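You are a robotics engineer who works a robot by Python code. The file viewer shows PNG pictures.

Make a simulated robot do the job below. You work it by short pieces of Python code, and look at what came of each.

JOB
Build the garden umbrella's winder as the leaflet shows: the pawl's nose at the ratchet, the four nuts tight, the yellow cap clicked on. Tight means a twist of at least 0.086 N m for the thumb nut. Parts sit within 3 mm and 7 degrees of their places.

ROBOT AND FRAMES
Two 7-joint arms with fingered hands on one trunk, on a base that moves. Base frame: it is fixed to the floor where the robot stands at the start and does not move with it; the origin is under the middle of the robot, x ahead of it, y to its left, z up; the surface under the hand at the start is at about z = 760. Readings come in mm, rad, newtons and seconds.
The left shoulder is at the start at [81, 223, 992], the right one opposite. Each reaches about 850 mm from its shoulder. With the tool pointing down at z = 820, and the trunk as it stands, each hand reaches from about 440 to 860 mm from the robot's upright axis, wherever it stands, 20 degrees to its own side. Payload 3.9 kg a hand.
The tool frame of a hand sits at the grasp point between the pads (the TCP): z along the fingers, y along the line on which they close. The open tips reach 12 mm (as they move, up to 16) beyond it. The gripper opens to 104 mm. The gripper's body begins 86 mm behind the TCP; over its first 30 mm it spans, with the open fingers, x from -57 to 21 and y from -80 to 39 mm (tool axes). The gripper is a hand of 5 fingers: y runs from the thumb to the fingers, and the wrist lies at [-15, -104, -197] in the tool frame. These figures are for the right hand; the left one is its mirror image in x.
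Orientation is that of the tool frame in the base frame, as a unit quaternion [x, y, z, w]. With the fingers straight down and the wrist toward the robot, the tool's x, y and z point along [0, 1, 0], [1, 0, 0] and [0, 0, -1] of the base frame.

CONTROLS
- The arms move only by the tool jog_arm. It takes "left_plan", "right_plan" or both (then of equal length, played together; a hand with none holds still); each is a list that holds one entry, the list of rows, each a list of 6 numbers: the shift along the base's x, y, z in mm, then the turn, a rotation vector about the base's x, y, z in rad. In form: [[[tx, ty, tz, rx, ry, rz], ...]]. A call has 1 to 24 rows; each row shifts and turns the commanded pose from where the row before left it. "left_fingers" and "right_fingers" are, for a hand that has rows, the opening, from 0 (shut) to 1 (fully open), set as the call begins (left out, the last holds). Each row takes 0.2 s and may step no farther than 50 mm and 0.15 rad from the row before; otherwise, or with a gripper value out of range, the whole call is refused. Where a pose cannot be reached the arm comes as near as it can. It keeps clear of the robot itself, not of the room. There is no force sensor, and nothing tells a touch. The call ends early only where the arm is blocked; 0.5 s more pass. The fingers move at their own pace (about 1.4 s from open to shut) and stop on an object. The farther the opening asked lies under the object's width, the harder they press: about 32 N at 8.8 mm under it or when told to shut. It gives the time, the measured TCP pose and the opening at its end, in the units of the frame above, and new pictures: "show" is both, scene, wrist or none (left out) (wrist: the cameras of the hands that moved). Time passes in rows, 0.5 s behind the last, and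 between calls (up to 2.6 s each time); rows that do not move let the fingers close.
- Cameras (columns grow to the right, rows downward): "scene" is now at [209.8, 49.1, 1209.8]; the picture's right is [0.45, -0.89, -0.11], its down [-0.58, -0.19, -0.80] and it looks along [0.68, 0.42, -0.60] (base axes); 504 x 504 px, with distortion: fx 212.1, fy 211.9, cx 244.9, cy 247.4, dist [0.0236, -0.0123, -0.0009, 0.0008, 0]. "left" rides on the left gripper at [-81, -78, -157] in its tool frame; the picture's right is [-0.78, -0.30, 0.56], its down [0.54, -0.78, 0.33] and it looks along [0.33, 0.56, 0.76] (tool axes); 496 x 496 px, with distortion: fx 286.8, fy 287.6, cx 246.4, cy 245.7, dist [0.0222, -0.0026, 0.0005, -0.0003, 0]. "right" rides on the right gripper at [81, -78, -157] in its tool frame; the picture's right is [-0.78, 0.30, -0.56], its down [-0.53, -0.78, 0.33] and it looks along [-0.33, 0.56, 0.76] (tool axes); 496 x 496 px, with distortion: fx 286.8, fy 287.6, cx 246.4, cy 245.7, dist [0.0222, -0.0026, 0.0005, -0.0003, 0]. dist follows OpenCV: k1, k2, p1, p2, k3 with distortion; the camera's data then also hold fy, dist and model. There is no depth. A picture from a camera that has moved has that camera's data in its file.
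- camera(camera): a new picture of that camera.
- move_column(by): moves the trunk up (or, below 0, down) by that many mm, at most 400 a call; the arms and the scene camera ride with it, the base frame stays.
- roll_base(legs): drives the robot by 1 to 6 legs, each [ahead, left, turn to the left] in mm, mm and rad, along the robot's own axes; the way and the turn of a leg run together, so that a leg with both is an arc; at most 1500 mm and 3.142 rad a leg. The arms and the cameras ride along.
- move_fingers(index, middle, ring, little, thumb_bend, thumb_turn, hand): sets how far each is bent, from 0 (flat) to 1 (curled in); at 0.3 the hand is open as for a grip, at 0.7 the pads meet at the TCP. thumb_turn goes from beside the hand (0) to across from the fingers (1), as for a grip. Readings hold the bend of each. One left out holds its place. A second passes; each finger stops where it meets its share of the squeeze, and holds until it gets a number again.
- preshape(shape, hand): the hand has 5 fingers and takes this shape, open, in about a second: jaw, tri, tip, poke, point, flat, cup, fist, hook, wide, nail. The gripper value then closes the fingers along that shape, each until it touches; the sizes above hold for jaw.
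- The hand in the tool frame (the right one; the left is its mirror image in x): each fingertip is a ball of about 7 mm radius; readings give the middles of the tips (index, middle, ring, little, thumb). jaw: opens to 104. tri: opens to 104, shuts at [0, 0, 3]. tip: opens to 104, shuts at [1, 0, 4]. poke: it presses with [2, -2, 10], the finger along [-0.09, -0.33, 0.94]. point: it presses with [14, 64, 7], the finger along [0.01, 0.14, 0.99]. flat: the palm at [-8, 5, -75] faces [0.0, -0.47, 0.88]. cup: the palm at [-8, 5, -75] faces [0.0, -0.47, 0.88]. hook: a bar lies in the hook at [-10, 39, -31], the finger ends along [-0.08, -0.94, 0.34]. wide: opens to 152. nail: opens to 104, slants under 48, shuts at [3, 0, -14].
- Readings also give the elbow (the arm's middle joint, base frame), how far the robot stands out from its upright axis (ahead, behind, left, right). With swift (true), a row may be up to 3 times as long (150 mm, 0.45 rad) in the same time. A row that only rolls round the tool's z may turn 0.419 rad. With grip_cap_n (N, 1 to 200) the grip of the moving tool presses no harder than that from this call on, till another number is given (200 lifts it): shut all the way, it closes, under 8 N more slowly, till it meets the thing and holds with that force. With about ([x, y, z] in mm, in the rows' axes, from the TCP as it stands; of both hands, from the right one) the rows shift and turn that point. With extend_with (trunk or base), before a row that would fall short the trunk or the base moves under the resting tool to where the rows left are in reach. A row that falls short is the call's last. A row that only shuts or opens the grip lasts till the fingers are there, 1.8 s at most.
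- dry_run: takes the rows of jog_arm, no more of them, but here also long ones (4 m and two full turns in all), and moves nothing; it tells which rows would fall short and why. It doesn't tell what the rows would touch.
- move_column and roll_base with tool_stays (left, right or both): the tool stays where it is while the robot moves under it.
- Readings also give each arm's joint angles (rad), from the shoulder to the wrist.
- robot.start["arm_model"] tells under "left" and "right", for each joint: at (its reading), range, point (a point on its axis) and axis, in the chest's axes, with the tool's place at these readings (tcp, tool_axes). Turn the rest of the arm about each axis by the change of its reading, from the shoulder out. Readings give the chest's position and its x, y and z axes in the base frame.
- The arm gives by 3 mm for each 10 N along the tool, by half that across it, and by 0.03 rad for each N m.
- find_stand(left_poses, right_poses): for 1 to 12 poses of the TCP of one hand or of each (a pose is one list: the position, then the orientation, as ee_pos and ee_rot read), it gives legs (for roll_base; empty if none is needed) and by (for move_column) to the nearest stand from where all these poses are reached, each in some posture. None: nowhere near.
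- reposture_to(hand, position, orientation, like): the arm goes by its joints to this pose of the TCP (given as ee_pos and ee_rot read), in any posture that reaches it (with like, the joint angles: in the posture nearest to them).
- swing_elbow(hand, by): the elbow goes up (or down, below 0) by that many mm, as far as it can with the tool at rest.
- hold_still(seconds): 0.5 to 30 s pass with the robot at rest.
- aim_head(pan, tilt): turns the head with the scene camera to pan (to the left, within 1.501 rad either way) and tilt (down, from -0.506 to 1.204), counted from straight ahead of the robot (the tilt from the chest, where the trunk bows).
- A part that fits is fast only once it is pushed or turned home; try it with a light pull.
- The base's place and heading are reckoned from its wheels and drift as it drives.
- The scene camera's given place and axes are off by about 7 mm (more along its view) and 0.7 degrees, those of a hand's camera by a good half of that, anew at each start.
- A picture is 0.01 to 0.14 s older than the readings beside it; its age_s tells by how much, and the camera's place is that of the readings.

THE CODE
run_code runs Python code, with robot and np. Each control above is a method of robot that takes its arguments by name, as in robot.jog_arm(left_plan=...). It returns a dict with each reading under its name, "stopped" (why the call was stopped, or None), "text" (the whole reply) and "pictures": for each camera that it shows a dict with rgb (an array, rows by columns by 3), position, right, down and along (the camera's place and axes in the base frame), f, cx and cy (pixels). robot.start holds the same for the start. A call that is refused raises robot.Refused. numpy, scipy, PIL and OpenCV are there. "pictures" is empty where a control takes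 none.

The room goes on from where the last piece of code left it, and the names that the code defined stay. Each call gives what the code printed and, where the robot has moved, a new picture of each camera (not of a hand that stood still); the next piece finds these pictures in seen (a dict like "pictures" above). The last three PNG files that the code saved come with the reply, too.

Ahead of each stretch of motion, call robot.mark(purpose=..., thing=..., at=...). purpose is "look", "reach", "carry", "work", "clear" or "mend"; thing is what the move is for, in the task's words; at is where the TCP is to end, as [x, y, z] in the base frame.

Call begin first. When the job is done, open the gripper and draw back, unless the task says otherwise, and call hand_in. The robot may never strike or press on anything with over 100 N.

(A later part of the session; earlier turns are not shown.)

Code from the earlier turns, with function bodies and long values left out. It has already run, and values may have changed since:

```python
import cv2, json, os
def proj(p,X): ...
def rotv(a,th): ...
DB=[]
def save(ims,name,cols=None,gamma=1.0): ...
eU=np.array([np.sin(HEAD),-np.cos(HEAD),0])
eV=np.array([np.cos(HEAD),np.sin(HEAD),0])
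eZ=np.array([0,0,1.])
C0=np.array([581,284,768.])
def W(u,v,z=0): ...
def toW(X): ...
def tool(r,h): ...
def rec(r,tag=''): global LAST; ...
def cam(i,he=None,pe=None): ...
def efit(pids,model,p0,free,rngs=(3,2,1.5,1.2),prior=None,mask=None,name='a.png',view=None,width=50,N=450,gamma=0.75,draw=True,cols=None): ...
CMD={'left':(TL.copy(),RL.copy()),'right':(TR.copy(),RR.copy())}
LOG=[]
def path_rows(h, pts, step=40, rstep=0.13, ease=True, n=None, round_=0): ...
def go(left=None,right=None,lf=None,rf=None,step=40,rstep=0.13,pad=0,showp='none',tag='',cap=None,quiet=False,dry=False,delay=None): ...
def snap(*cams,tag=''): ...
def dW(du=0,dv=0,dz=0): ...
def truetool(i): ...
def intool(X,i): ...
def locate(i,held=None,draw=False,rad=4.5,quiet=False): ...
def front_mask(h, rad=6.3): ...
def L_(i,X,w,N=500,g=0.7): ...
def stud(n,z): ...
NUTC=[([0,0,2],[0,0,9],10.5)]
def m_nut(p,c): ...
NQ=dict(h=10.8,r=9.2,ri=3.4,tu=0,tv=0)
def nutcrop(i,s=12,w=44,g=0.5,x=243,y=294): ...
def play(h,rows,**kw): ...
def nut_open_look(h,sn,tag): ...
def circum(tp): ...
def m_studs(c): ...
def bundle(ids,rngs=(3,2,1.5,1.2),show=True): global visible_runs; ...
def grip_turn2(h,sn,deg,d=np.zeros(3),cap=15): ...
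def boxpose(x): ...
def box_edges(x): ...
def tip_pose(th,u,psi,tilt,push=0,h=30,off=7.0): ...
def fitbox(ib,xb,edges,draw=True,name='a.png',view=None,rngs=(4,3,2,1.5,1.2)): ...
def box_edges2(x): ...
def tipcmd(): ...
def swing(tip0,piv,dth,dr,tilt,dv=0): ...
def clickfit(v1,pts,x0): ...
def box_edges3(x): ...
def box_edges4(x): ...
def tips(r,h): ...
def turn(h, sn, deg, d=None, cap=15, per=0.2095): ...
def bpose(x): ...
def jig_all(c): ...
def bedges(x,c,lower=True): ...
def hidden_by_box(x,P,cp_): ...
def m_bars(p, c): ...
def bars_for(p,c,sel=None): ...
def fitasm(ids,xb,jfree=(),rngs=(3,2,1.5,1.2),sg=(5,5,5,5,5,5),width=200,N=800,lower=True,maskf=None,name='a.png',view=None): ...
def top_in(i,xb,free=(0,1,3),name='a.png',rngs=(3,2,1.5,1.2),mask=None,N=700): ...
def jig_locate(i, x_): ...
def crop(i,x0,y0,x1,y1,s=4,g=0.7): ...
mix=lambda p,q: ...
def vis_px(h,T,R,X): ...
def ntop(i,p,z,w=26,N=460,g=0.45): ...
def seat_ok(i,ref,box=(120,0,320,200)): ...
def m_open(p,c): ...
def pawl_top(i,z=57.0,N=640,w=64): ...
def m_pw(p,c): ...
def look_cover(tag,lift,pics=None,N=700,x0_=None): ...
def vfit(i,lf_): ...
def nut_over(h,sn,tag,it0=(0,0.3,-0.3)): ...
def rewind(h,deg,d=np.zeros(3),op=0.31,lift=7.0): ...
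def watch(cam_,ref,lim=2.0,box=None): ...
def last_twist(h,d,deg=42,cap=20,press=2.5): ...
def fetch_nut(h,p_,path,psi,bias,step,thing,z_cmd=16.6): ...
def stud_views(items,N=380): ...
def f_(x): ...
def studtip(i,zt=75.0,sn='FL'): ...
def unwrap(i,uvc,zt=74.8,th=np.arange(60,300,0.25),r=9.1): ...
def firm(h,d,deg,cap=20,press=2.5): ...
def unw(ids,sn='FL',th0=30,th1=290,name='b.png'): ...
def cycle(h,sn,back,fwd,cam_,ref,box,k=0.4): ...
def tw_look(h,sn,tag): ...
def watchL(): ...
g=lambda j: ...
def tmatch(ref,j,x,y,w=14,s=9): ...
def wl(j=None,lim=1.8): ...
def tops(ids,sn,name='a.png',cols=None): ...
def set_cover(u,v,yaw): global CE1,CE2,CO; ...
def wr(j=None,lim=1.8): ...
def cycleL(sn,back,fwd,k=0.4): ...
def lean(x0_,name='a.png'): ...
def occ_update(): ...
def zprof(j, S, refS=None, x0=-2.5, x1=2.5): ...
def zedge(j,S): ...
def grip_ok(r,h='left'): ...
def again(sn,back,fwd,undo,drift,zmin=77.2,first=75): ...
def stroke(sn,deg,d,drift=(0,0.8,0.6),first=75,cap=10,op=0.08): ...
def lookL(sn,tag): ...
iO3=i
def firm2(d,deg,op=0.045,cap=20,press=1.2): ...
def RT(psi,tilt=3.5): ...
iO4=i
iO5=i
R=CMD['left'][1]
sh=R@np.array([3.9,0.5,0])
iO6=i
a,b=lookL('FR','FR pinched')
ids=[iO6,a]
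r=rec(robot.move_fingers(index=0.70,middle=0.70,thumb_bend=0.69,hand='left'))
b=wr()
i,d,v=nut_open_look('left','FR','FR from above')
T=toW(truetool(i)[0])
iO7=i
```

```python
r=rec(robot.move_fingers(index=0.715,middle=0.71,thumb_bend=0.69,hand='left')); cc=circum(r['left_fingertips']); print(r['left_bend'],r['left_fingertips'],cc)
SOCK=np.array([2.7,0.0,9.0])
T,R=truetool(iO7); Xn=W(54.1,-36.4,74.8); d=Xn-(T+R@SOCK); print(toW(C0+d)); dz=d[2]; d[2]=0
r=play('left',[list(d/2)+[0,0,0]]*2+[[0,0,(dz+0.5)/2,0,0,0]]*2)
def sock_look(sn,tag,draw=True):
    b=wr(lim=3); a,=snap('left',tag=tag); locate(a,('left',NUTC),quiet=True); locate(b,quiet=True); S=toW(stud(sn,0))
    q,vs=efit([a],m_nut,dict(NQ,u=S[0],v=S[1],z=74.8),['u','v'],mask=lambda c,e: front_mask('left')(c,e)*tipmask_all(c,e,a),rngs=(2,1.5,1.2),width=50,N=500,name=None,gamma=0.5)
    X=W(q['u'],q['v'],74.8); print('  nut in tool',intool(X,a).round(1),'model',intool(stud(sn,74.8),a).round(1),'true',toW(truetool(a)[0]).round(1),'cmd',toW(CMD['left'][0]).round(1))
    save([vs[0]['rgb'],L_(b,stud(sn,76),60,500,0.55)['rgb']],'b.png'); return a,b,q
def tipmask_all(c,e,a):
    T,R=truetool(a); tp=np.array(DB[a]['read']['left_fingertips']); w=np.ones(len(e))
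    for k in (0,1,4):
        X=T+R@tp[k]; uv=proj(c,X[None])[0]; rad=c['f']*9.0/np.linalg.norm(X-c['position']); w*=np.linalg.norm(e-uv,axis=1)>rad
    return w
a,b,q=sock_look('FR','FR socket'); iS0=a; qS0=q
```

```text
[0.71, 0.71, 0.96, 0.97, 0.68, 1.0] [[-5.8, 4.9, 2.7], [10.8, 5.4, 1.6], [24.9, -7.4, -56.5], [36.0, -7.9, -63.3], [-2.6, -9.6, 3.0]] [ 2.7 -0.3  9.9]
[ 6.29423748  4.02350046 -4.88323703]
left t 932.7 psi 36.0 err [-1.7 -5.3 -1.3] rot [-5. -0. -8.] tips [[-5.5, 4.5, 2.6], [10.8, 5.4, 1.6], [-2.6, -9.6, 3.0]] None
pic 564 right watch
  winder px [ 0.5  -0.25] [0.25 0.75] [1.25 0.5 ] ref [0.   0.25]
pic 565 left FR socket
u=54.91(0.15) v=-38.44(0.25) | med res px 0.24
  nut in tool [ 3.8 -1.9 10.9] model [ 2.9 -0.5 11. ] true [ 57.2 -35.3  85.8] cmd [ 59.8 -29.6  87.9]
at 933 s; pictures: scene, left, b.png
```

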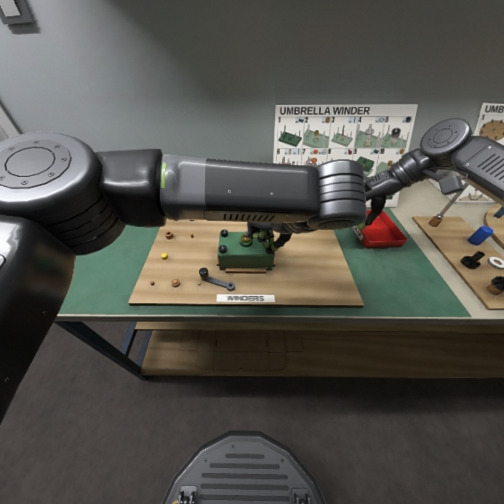

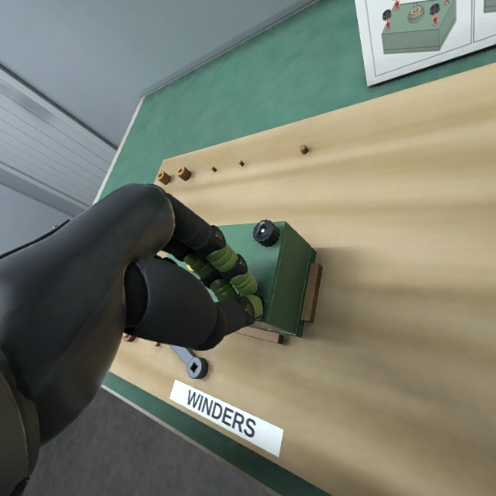

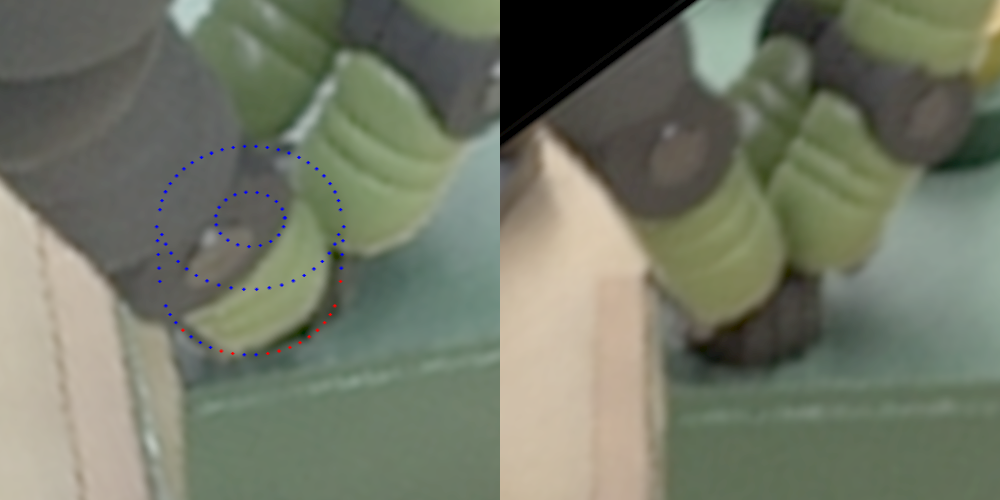

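```python
robot.mark(purpose='work',thing='the fourth thumb nut',at=[float(x) for x in CMD['left'][0]+dW(0,0,-12)])
r=play('left',[list(dW(-0.1,-0.05,-2.4))+[0,0,0]]*5); print(r['left_bend'],circum(r['left_fingertips']))
a,b,q=sock_look('FR','FR pressed')
```

```text
left t 934.4 psi 36.0 err [-0.2 -3.5 10.1] rot [-10.  -9.  -6.] tips [[-5.3, 3.5, 2.5], [10.9, 3.5, 1.3], [1.9, -11.1, 2.6]] None
[0.72, 0.71, 0.96, 0.97, 0.66, 1.0] [ 2.8 -1.   9.3]
pic 566 right watch
  winder px [ 0.25 -0.25] [0.  0.5] [1.   0.25] ref [0.75 0.  ]
pic 567 left FR pressed
u=54.24(0.12) v=-37.00(0.31) | med res px 0.10
  nut in tool [ 6.2 -1.5 10.1] model [ 5.7 -1.7 10.1] true [ 58.7 -32.8  85.1] cmd [ 59.3 -29.9  75.9]
at 934 s; pictures: scene, b.png
```

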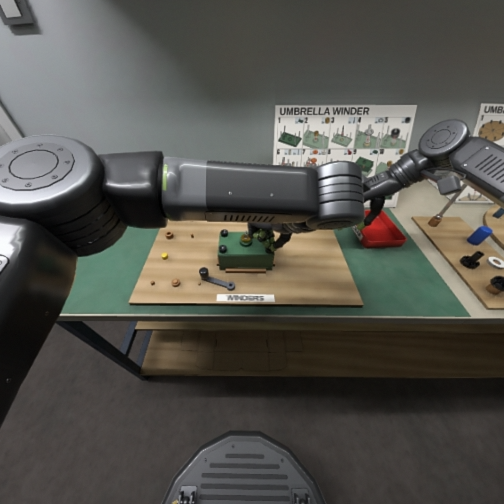

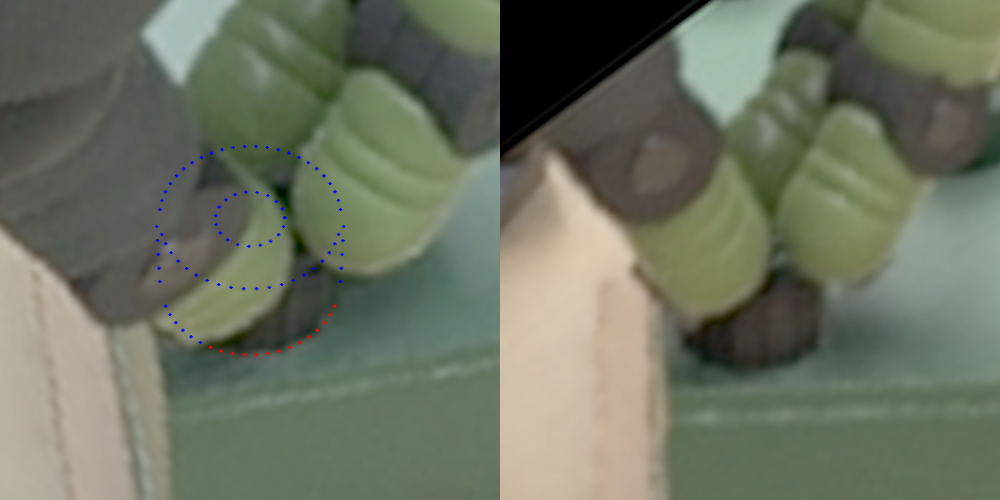

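```python
def orbit(h,deg,pt,shift=np.zeros(3),per=0.11):
    T,R=CMD[h]; off=R@np.array(pt,float); off[2]=0; n=int(np.ceil(abs(np.radians(deg))/per)); rows=[]; prev=-off
    for k in range(1,n+1):
        cur=-(rotv(eZ,np.radians(deg)*k/n)@off); rows.append(list(cur-prev+(shift/3 if k<=3 else 0))+[0,0,np.radians(deg)/n]); prev=cur
    return rows
R=CMD['left'][1]; sh=R@np.array([2.2,-0.4,0]); sh[2]=0
r=play('left',orbit('left',-40,(3,-1,9),sh)); print(r['left_bend'],circum(r['left_fingertips']))
a0,b0=a,b; a,b,q=sock_look('FR','FR socket twist 1')
save([L_(j,stud('FR',70),30,500,0.4) for j in (562,b0,b)],'a.png')
```

```text
left t 936.2 psi -4.0 err [ 0.7 -3.9  9.8] rot [-10.  -4.  -4.] tips [[-5.4, 4.3, 3.3], [10.5, 6.3, 2.0], [0.9, -9.4, 3.1]] None
[0.71, 0.71, 0.96, 0.97, 0.69, 1.0] [3.2 0.5 9.4]
pic 568 right watch
  winder px [ 0.25 -0.5 ] [0. 0.] [0.5 0. ] ref [0.25 0.75]
pic 569 left FR socket twist 1
u=54.22(0.21) v=-36.39(0.22) | med res px 0.14
  nut in tool [ 5.  -0.4 10. ] model [ 4.4 -0.8 10. ] true [ 59.1 -37.   84.9] cmd [ 58.6 -33.4  75.9]
at 936 s; pictures: scene, left, b.png, a.png
```

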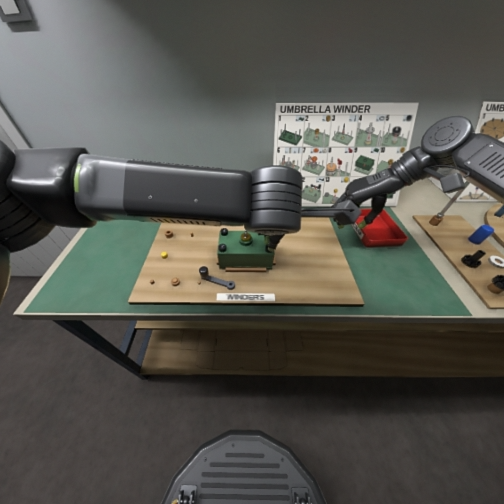

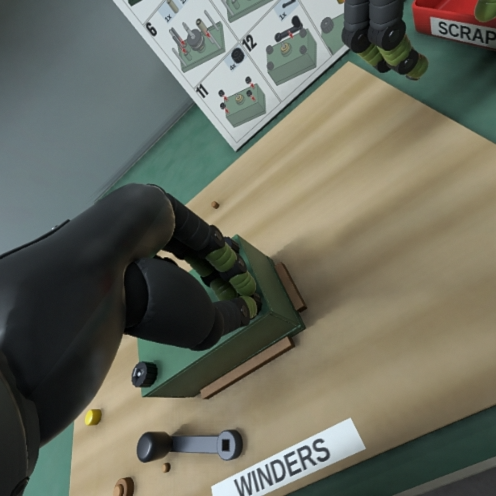

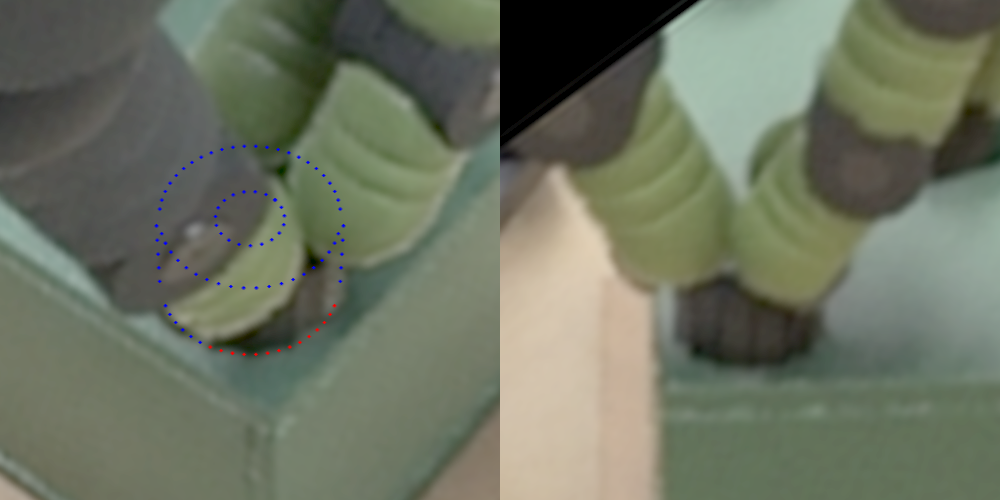

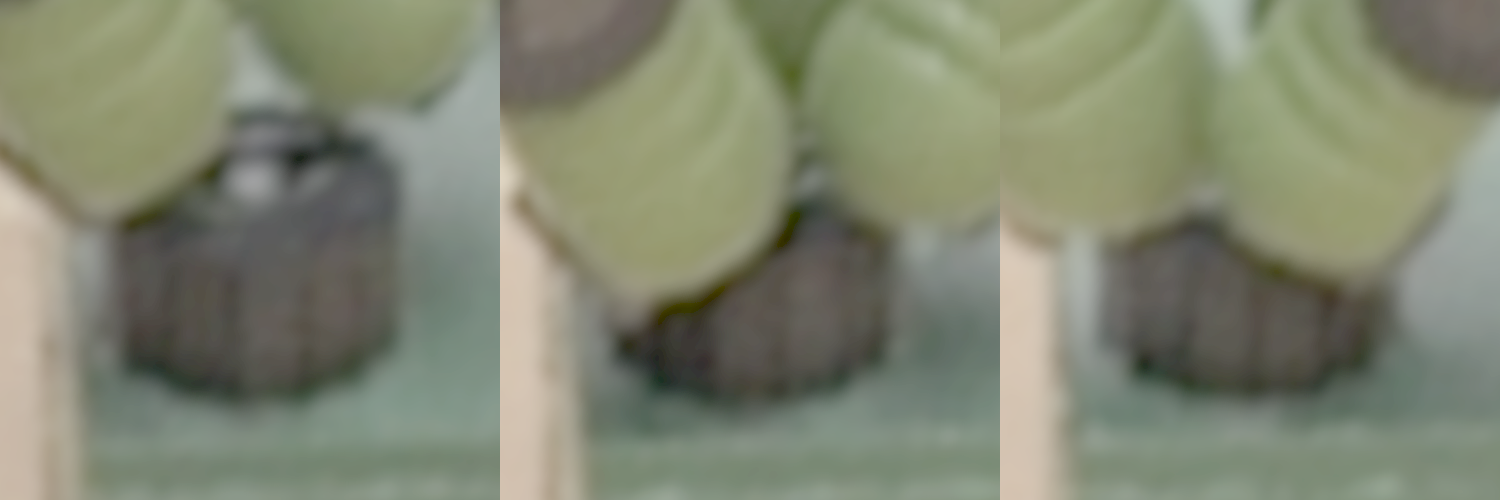

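```python
def side_unwrap(j,sn,span=60):
    c=cam(j); S=toW(stud(sn,0))
    # lateral centre from the nut's own outline
    q,_=efit([j],m_nut,dict(NQ,u=S[0],v=S[1],z=74.8),['u','v'],rngs=(2,1.5,1.2),prior={'u':(S[0],0.2)},draw=False) if False else (dict(u=S[0],v=S[1]),None)
    d=c['position']-stud(sn,70); a0=np.degrees(np.arctan2(d@eV,d@eU)); g,_=unwrap(j,(q['u'],q['v']),th=np.arange(a0-100,a0+100,0.2)); return g
r=play('left',orbit('left',-38.6,(3.5,-0.3,9),CMD['left'][1]@np.array([1.0,0,0])*np.array([1,1,0]))); print(r['left_bend'],circum(r['left_fingertips']))
b1=b; a,b,q=sock_look('FR','FR socket twist 2')
save([L_(j,stud('FR',70),30,500,0.4) for j in (b0,b1,b)],'a.png')
```

```text
left t 938.0 psi -42.6 err [ 0.4 -6.1 10.4] rot [ -3. -10.   0.] tips [[-4.4, 5.5, 3.0], [10.2, 4.9, 1.9], [-1.1, -8.8, 3.1]] None
[0.71, 0.71, 0.96, 0.97, 0.69, 1.0] [2.7 0.1 8.9]
pic 570 right watch
  winder px [ 0.25 -0.25] [0.25 0.25] [0.5 0. ] ref [0.   0.75]
pic 571 left FR socket twist 2
u=54.10(0.24) v=-36.46(0.10) | med res px 0.08
  nut in tool [ 4.3 -0.4 10.4] model [ 3.5 -0.2 10.4] true [ 57.  -39.7  85.2] cmd [ 56.6 -35.3  75.9]
at 938 s; pictures: scene, left, b.png, a.png
```

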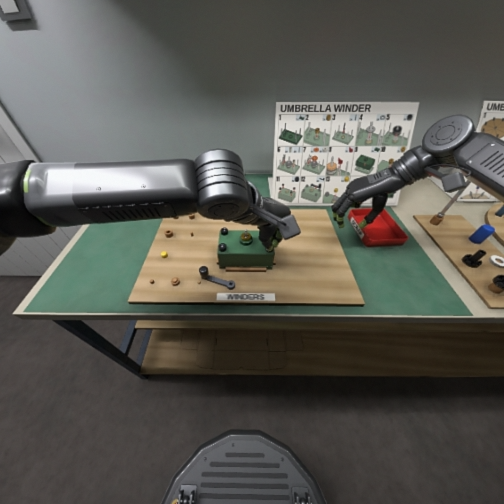

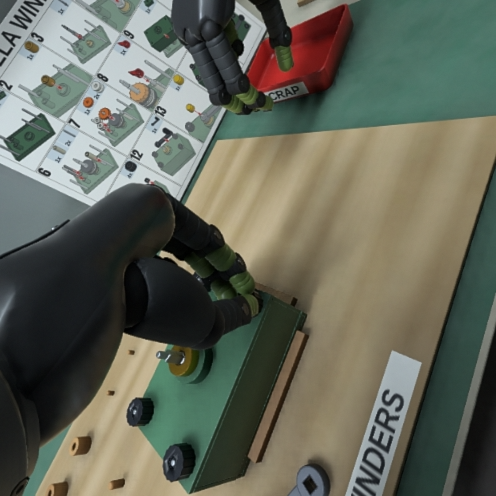

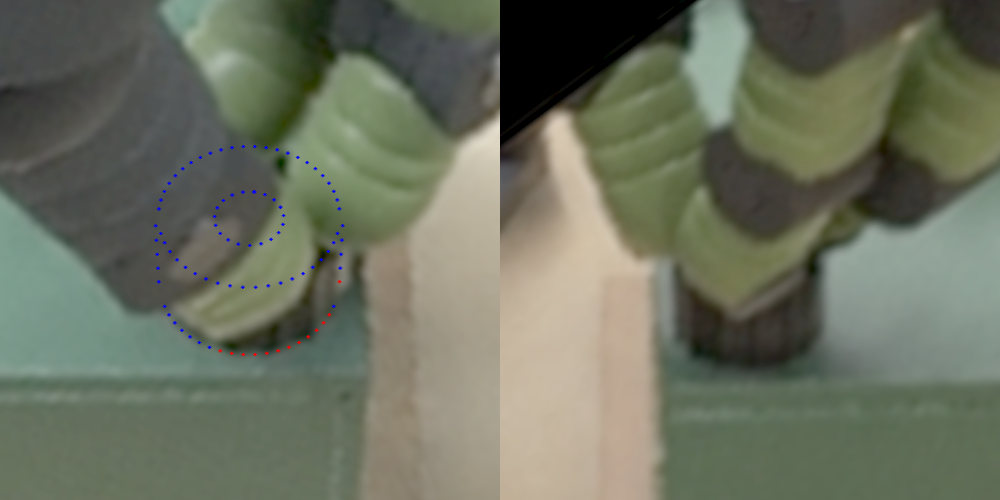

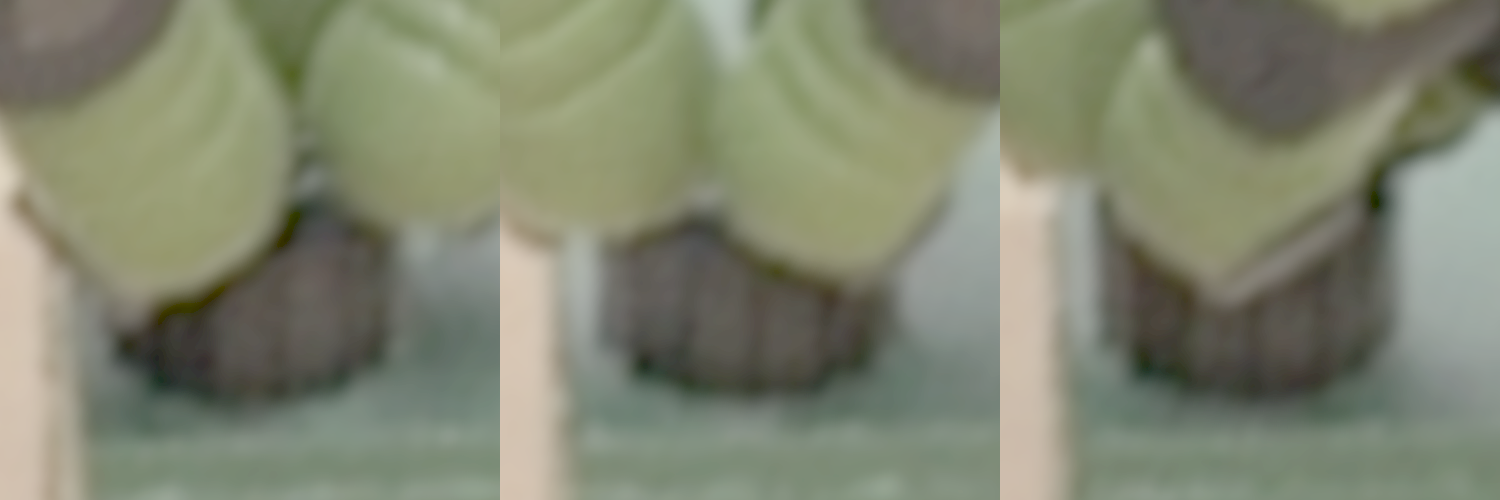

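```python
bs=[b]
r=play('left',orbit('left',-13,(3.5,-0.3,9),dW(0,0,-3.3),per=0.08)); print(r['left_bend'],circum(r['left_fingertips']))
a,b,q=sock_look('FR','FR socket twist 3'); bs.append(b); a3=a
r=play('left',orbit('left',-13,(3.5,-0.3,9),per=0.12)); print(r['left_bend'],circum(r['left_fingertips']))
a,b,q=sock_look('FR','FR socket twist 4'); bs.append(b)
save([L_(j,stud('FR',70),30,500,0.4) for j in bs]+[L_(j,stud('FR',70),30,500,0.4) for j in (571,a3,a)],'a.png',3)
```

```text
left t 938.9 psi -55.6 err [ 0.2 -4.5 13.4] rot [ -7. -13.  -1.] tips [[-4.4, 5.5, 3.0], [10.2, 4.9, 1.9], [-1.5, -8.1, 3.1]] None
[0.71, 0.71, 0.96, 0.97, 0.69, 1.0] [2.7 0.4 8.7]
pic 572 right watch
  winder px [ 0.75 -0.25] [0.5  0.25] [0.75 0.25] ref [0. 1.]
pic 573 left FR socket twist 3
u=53.93(0.24) v=-36.27(0.12) | med res px 0.08
  nut in tool [ 4.3 -0.8 10. ] model [ 3.3 -0.4 10.1] true [ 56.5 -39.8  84.9] cmd [ 55.9 -35.8  72.6]
left t 939.7 psi -68.6 err [-0.3 -5.3 14.2] rot [-12. -12.  -2.] tips [[-4.4, 5.5, 3.0], [10.2, 4.9, 1.9], [-3.4, -8.1, 3.2]] None
[0.7, 0.71, 0.96, 0.97, 0.69, 1.0] [ 2.7 -0.3  9.1]
pic 574 right watch
  winder px [ 0.25 -0.25] [0. 0.] [0.5 0. ] ref [0.25 0.75]
pic 575 left FR socket twist 4
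u=55.38(0.36) v=-36.07(0.35) | med res px 0.08
  nut in tool [ 3.5  0.4 10.3] model [ 3.  -0.4 10.2] true [ 55.5 -39.8  85. ] cmd [ 55.2 -36.1  72.6]
at 940 s; pictures: scene, left, b.png, a.png
```

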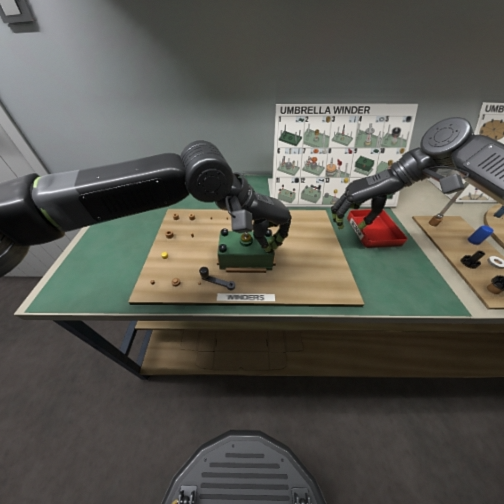

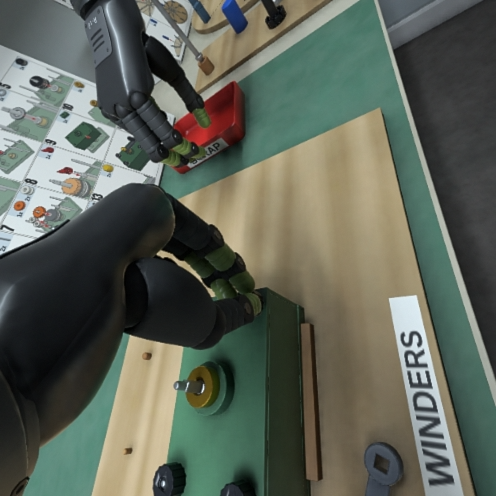

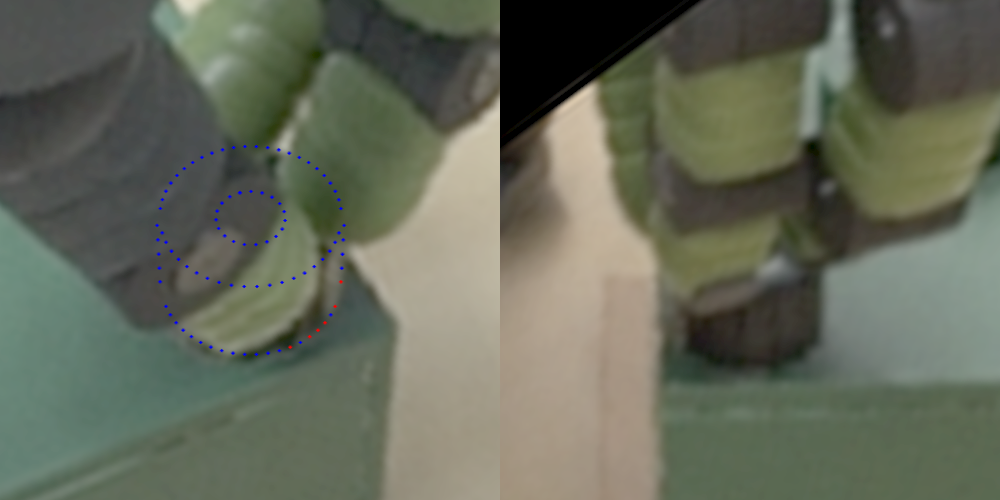

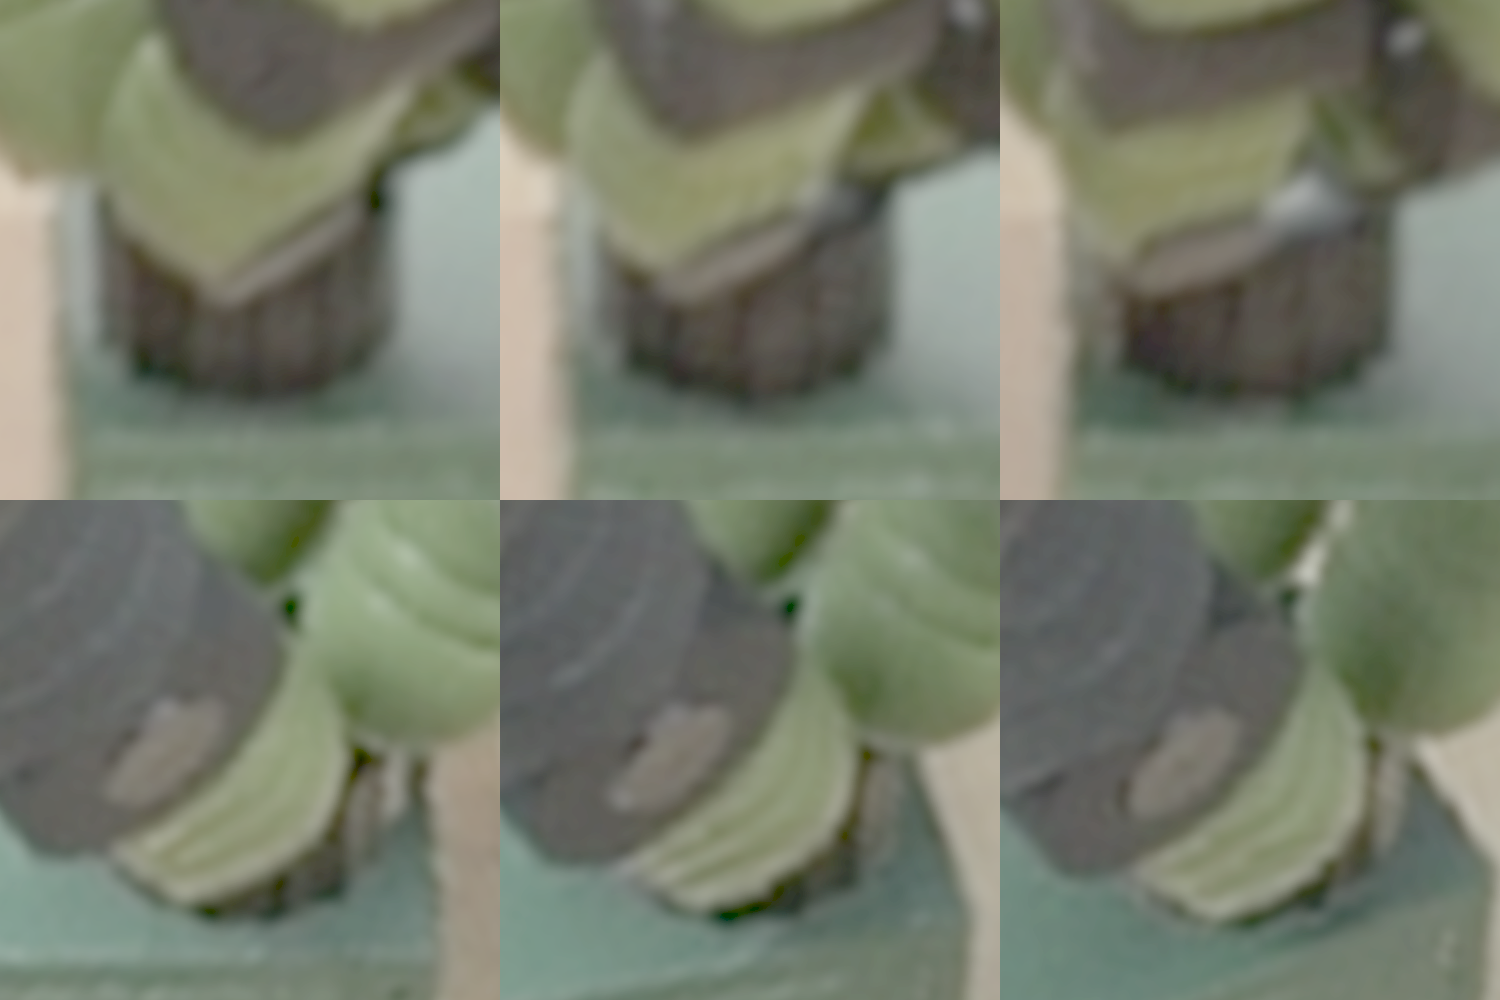

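```python
def sock_cmd(sn,psi,z,bias=(-2.4,-5.5),S=None):
    R=RT(psi); S=toW(stud(sn,0)) if S is None else S; off=R@np.array([3.0,-0.3,9.5]); off[2]=0; return W(S[0]-bias[0],S[1]-bias[1],z)-off
T0=CMD['left'][0]; Tb=sock_cmd('BR',12,88.5)
PL=[(T0+dW(2,1.6,14),None),(T0+dW(2,2,22),RT(-62)),(Tb+dW(0,-5,6),RT(6)),(Tb,RT(12))]
rows,_=path_rows('left',PL+[(sock_cmd('BR',12,73),None),(sock_cmd('BR',-40,73),RT(-40)),(sock_cmd('BR',-90,73),RT(-90))],60,0.5); txt=robot.dry_run(left_plan=[rows])['text']; print(txt[:300]); assert txt.startswith('every')
robot.mark(purpose='reach',thing='the third thumb nut',at=[float(x) for x in Tb])
r=go(left=PL,step=[4,5,12,3],rstep=0.149); print(circum(r['left_fingertips']))
a,b,q=sock_look('BR','BR socket'); bs=[b]; ims=[cv2.resize(ntop(a,toW(stud('FR',0)),75.0),(480,480)),cv2.resize(ntop(iO6,toW(stud('FR',0)),75.0),(480,480))]; save(ims,'a.png')
```

```text
every row is in reach
left fingertips at the last pose, as now bent (base frame): [[598.0, 225.0, 835.0], [612.0, 229.0, 836.0], [625.0, 246.0, 895.0], [636.0, 248.0, 901.0], [598.0, 240.0, 835.0]]
left t 943.6 W [56.4 18.  87.4] psi 11.9 tilt 3.0 w 0.3 q [2.121, 0.07, -1.777, 1.463, 1.182, -1.443, 1.644] stopped None
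   err(meas-cmd) uvz [-3.7 -5.  -1.1] rot mrad [-5.  7. -2.] tips [[-5.3, 5.0, 3.5], [10.2, 4.9, 1.9], [2.4, -9.8, 3.0]]
[2.4 0.1 9.1]
pic 576 right watch
  winder px [0.25 0.  ] [0. 0.] [ 1. -1.] ref [0.   0.25]
pic 577 left BR socket
u=54.13(0.14) v=17.31(0.16) | med res px 0.20
  nut in tool [ 2.8 -0.4 11.6] model [ 2.2 -0.6 11.6] true [56.9 17.6 86.4] cmd [60.1 23.  88.5]
at 944 s; pictures: scene, left, b.png, a.png
```

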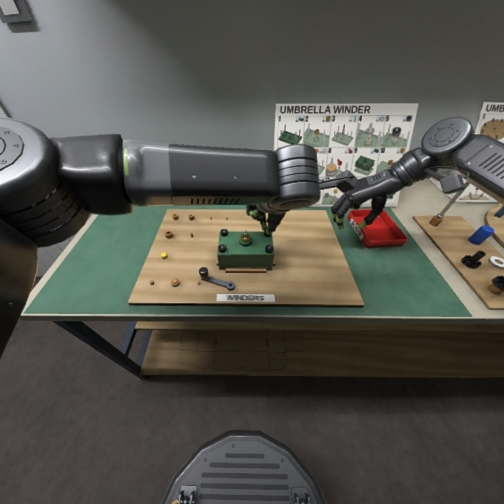

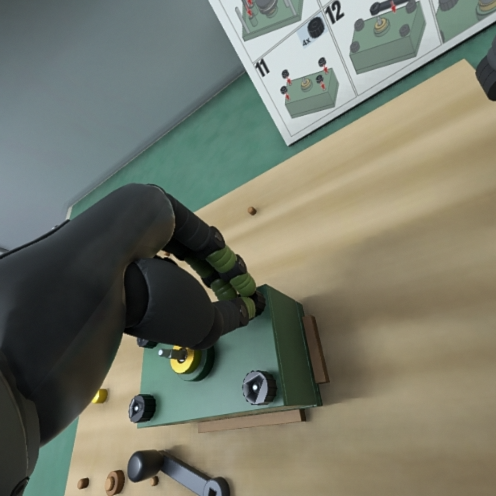

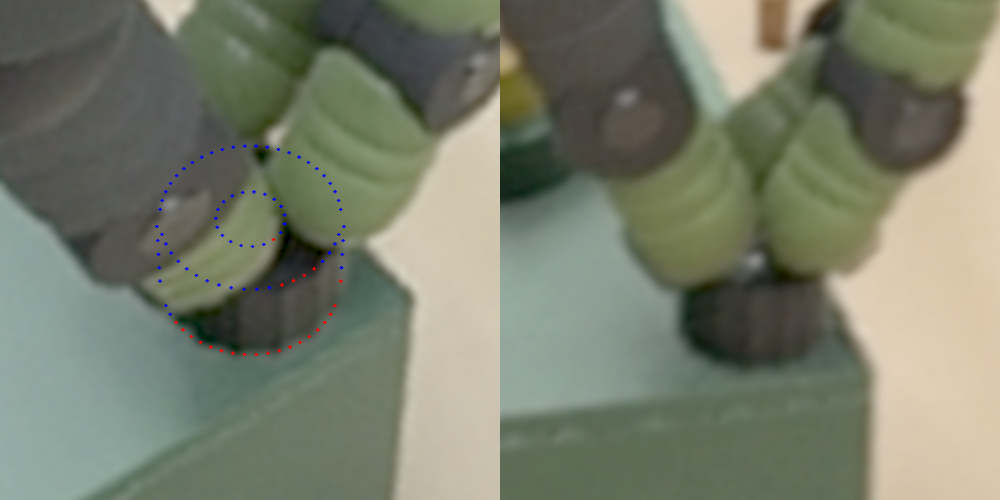

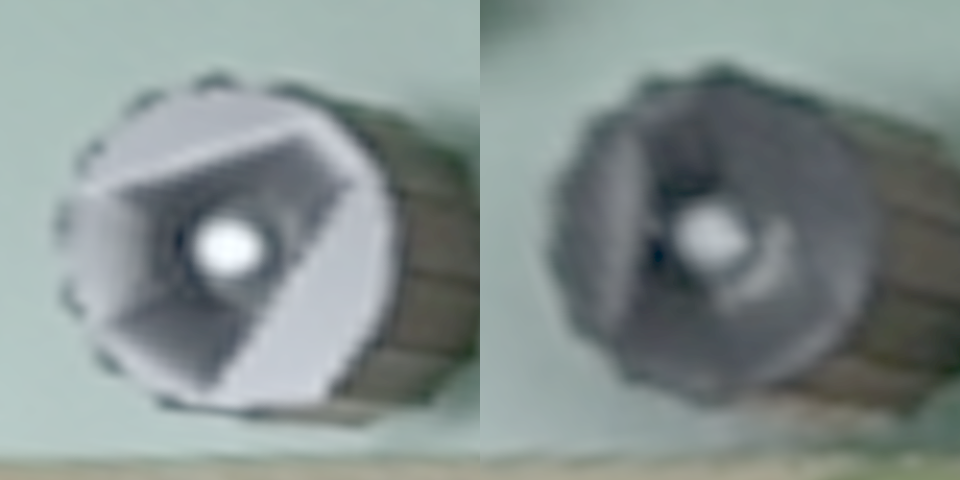

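```python
robot.mark(purpose='work',thing='the third thumb nut',at=[float(x) for x in CMD['left'][0]+dW(0,0,-15.5)])
r=play('left',[list(dW(-1.6,-1.3,-15.5)/6)+[0,0,0]]*6+orbit('left',-38.6,(3.2,-0.3,9))); print(r['left_bend'],circum(r['left_fingertips']))
a,b,q=sock_look('BR','BR socket twist 1'); bs.append(b)
save([L_(j,stud('BR',70),30,500,0.4) for j in bs],'a.png')
```

```text
left t 946.7 psi -26.6 err [-1.  -7.3 10.6] rot [-3. -3.  2.] tips [[-4.5, 7.5, 3.7], [11.0, 5.1, 2.1], [-0.5, -7.1, 2.3]] None
[0.7, 0.71, 0.96, 0.97, 0.68, 1.0] [2.6 2.1 8.9]
pic 578 right watch
  winder px [ 0.5  -0.25] [0.5 0. ] [0.75 1.  ] ref [0.25 0.75]
pic 579 left BR socket twist 1
u=54.59(0.23) v=17.51(0.16) | med res px 0.20
  nut in tool [4.4 1.  9.2] model [4.2 0.7 9.2] true [57.8 14.1 84. ] cmd [58.1 19.6 73. ]
at 947 s; pictures: scene, left, b.png, a.png
```

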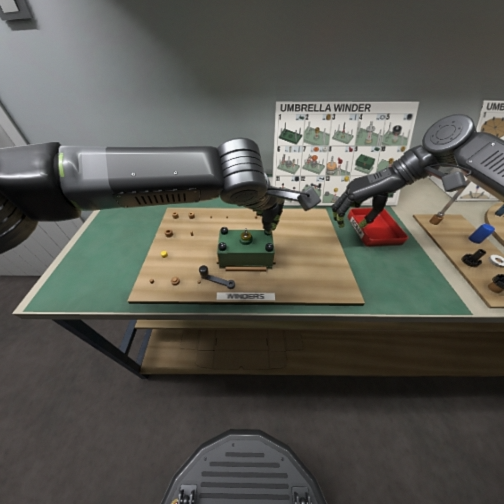

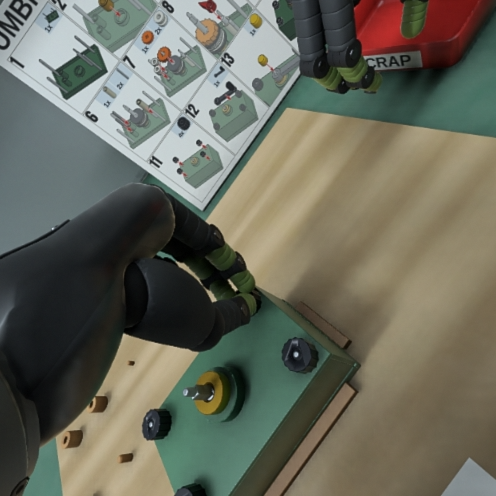

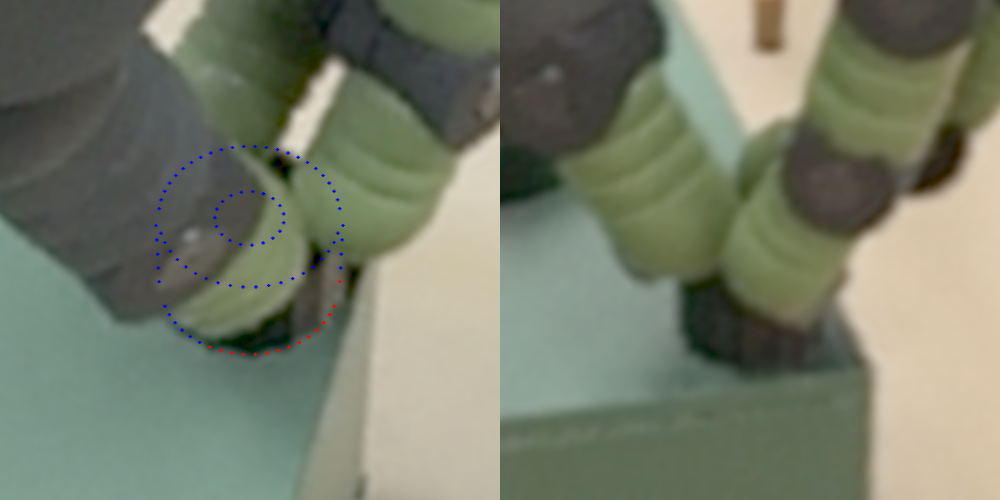

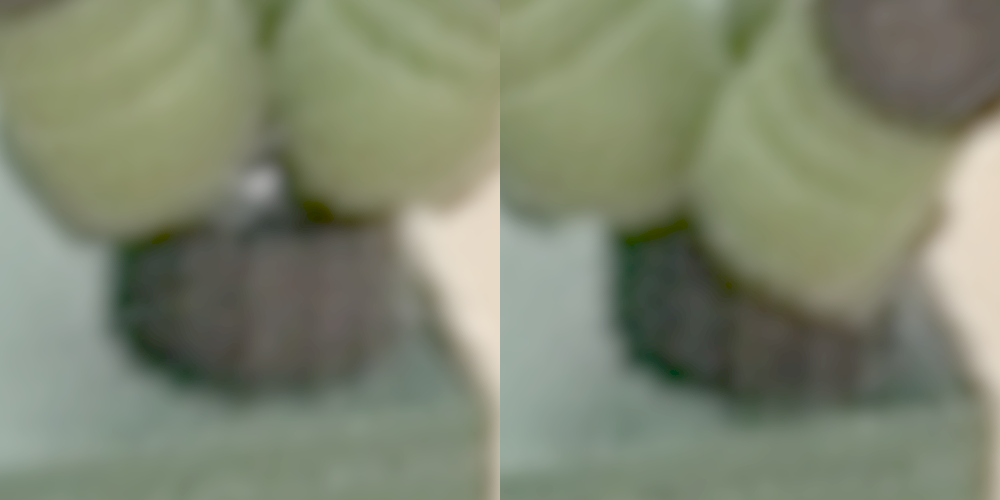

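```python
R=CMD['left'][1]; sh=R@np.array([1.0,0.5,0]); sh[2]=-2.2; as_=[a]
r=play('left',orbit('left',-13,(3.5,0.3,9),sh,per=0.08)); print(r['left_bend'],circum(r['left_fingertips']))
a,b,q=sock_look('BR','BR socket twist 2'); bs.append(b); as_.append(a)
r=play('left',orbit('left',-13,(3.5,0.3,9),per=0.12)); print(r['left_bend'],circum(r['left_fingertips']))
a,b,q=sock_look('BR','BR socket twist 3'); bs.append(b); as_.append(a)
save([L_(j,stud('BR',70),30,500,0.4) for j in bs[1:]+as_],'a.png',3)
```

```text
left t 947.9 psi -39.6 err [-0.1 -6.1 13.6] rot [-10.  -4.  -4.] tips [[-4.5, 7.5, 3.7], [10.3, 2.0, 2.0], [-3.3, -8.4, 2.2]] None
[0.69, 0.72, 0.96, 0.97, 0.68, 1.0] [1.3 0.4 9.1]
pic 580 right watch
  winder px [0.75 0.  ] [0.75 0.  ] [0.75 2.  ] ref [0.25 1.5 ]
pic 581 left BR socket twist 2
u=54.90(0.20) v=18.20(0.41) | med res px 0.13
  nut in tool [3.6 1.6 9.5] model [3.1 0.6 9.4] true [56.2 14.2 84.2] cmd [56.8 19.9 70.8]
left t 948.6 psi -52.6 err [-0.4 -8.1 13.8] rot [-2. -5.  0.] tips [[-4.5, 7.5, 3.7], [9.9, 0.8, 0.3], [-4.5, -6.9, 1.8]] None
[0.69, 0.72, 0.96, 0.97, 0.68, 1.0] [1.1 0.8 8.8]
pic 582 right watch
  winder px [0.5 0. ] [0.5  0.25] [-0.25  3.75] ref [0.25 1.25]
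pic 583 left BR socket twist 3
u=54.70(0.00) v=17.14(0.00) | med res px nan
  nut in tool [3.8 0.4 8.5] model [3.8 0.4 8.5] true [56.3 13.5 83.3] cmd [56.1 19.5 70.8]
at 949 s; pictures: scene, left, b.png, a.png
```

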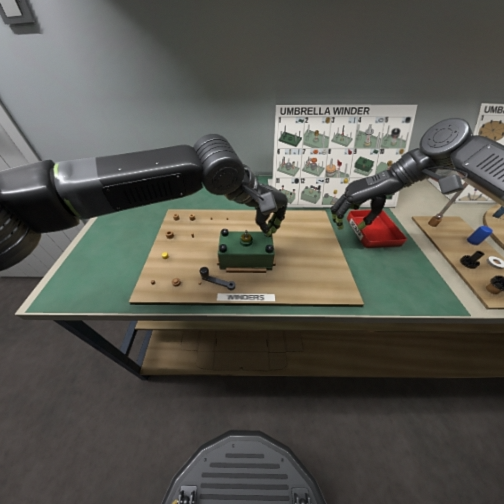

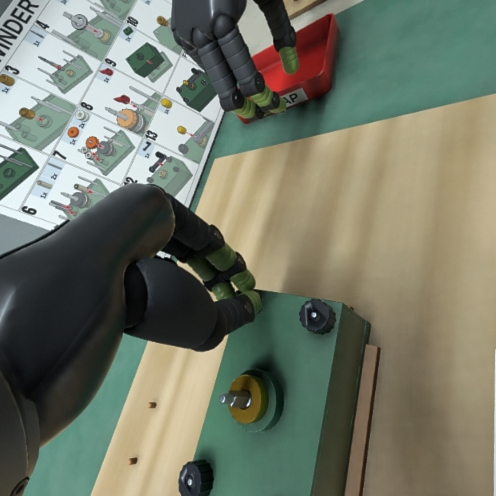

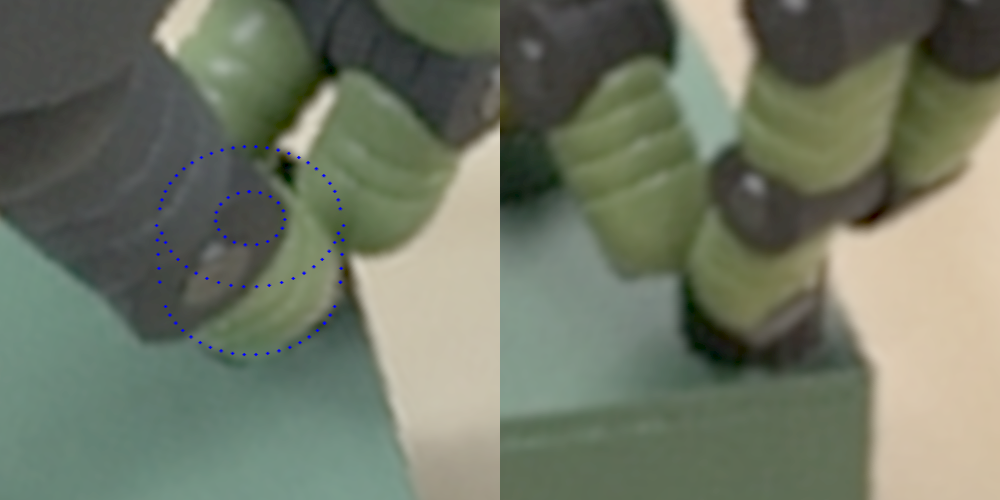

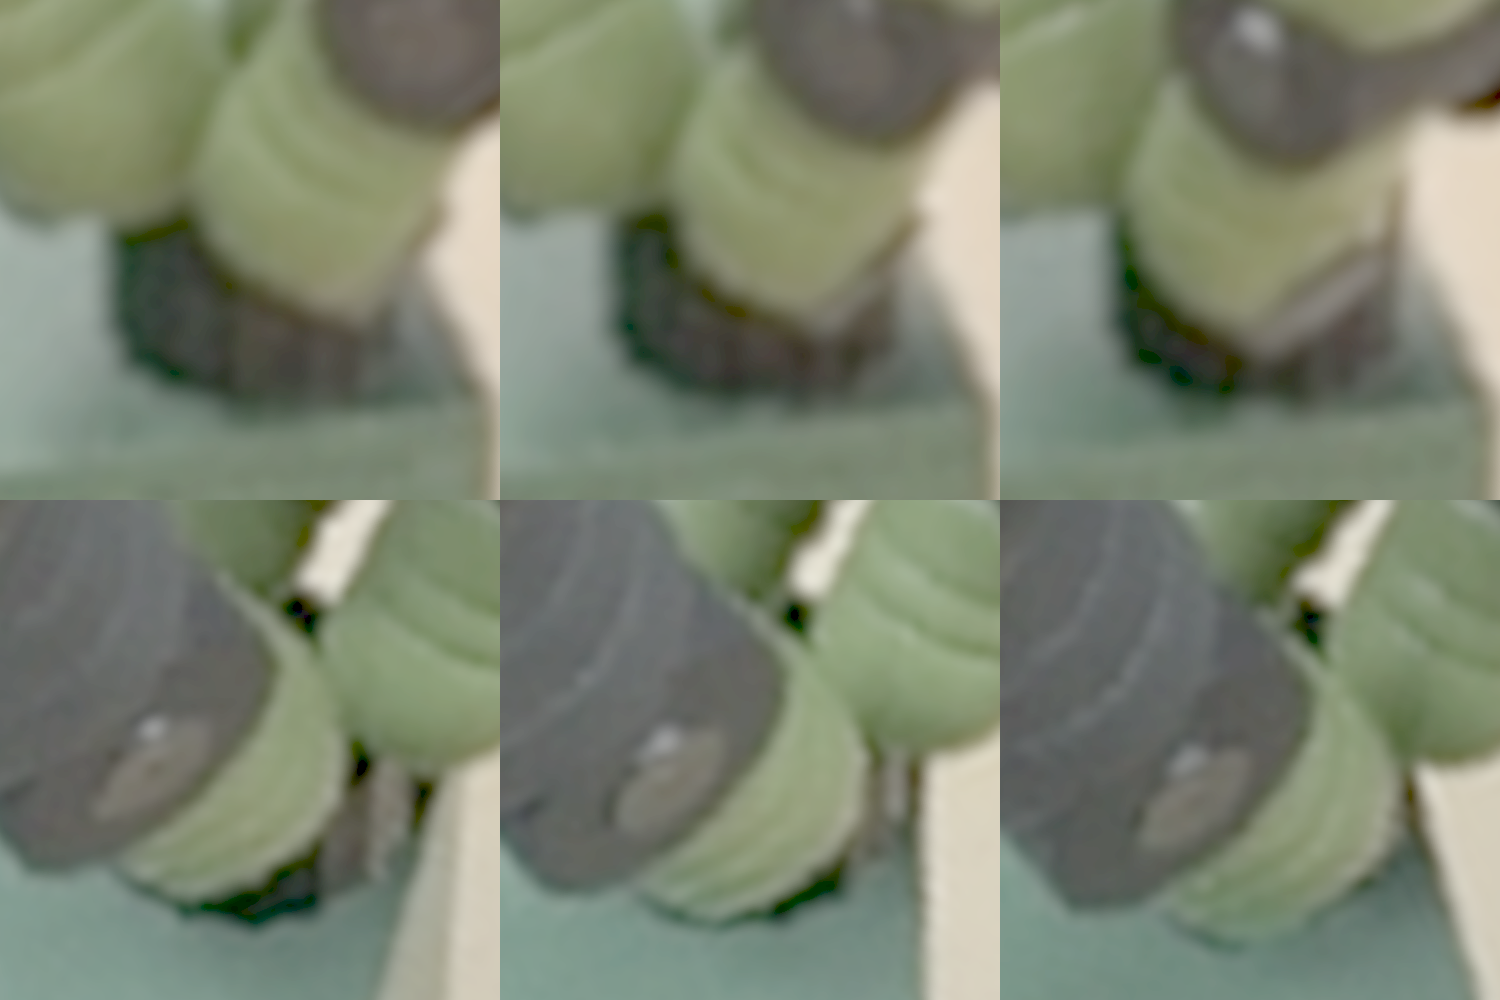

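```python
T0=CMD['left'][0]; Tb=sock_cmd('BL',-5,88.5)
PL=[(T0+dW(1.5,1.2,14),None),(T0+dW(1,5,26),RT(-45)),(W(5,42,104),RT(-25)),(Tb+dW(5,3,7),RT(-7)),(Tb,RT(-5))]
rows,_=path_rows('left',PL+[(sock_cmd('BL',-5,73),None),(sock_cmd('BL',-80,73),RT(-80))],60,0.5); txt=robot.dry_run(left_plan=[rows])['text']; print(txt[:100]); assert txt.startswith('every')
robot.mark(purpose='reach',thing='the first thumb nut',at=[float(x) for x in Tb])
r=go(left=PL,step=[4,6,18,16,3],rstep=0.149); print(circum(r['left_fingertips']))
a,b,q=sock_look('BL','BL socket'); bs=[b]; iBL0=a
def tv(j,sn): return cv2.resize(ntop(j,studtip(j,sn=sn),75.0),(480,480))
save([tv(a,'BR'),tv(536,'BR'),tv(a,'FR'),tv(536,'BL'),tv(536,'FL'),tv(a,'FL')],'a.png',3)
```

```text
every row is in reach
left fingertips at the last pose, as now bent (base frame): [[584.0, 329.0, 83
left t 952.9 W [-51.   13.8  85.8] psi -5.3 tilt 3.2 w 1.1 q [2.169, 0.478, -1.819, 1.77, 1.166, -1.187, 1.332] stopped None
   err(meas-cmd) uvz [-3.  -8.  -2.7] rot mrad [-6.  6. -6.] tips [[-5.0, 7.1, 3.7], [10.7, 5.5, 2.3], [-1.5, -7.5, 2.5]]
[2.4 1.7 9.2]
pic 584 right watch
  winder px [ 0.5  -0.25] [0. 0.] [0.75 0.  ] ref [0.   0.25]
pic 585 left BL socket
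u=-54.27(0.12) v=17.63(0.14) | med res px 0.11
  nut in tool [ 3.9  0.7 10.6] model [ 2.9  0.1 10.6] true [-50.6  16.   85.4] cmd [-47.9  21.9  88.5]
at 953 s; pictures: scene, left, b.png, a.png
```

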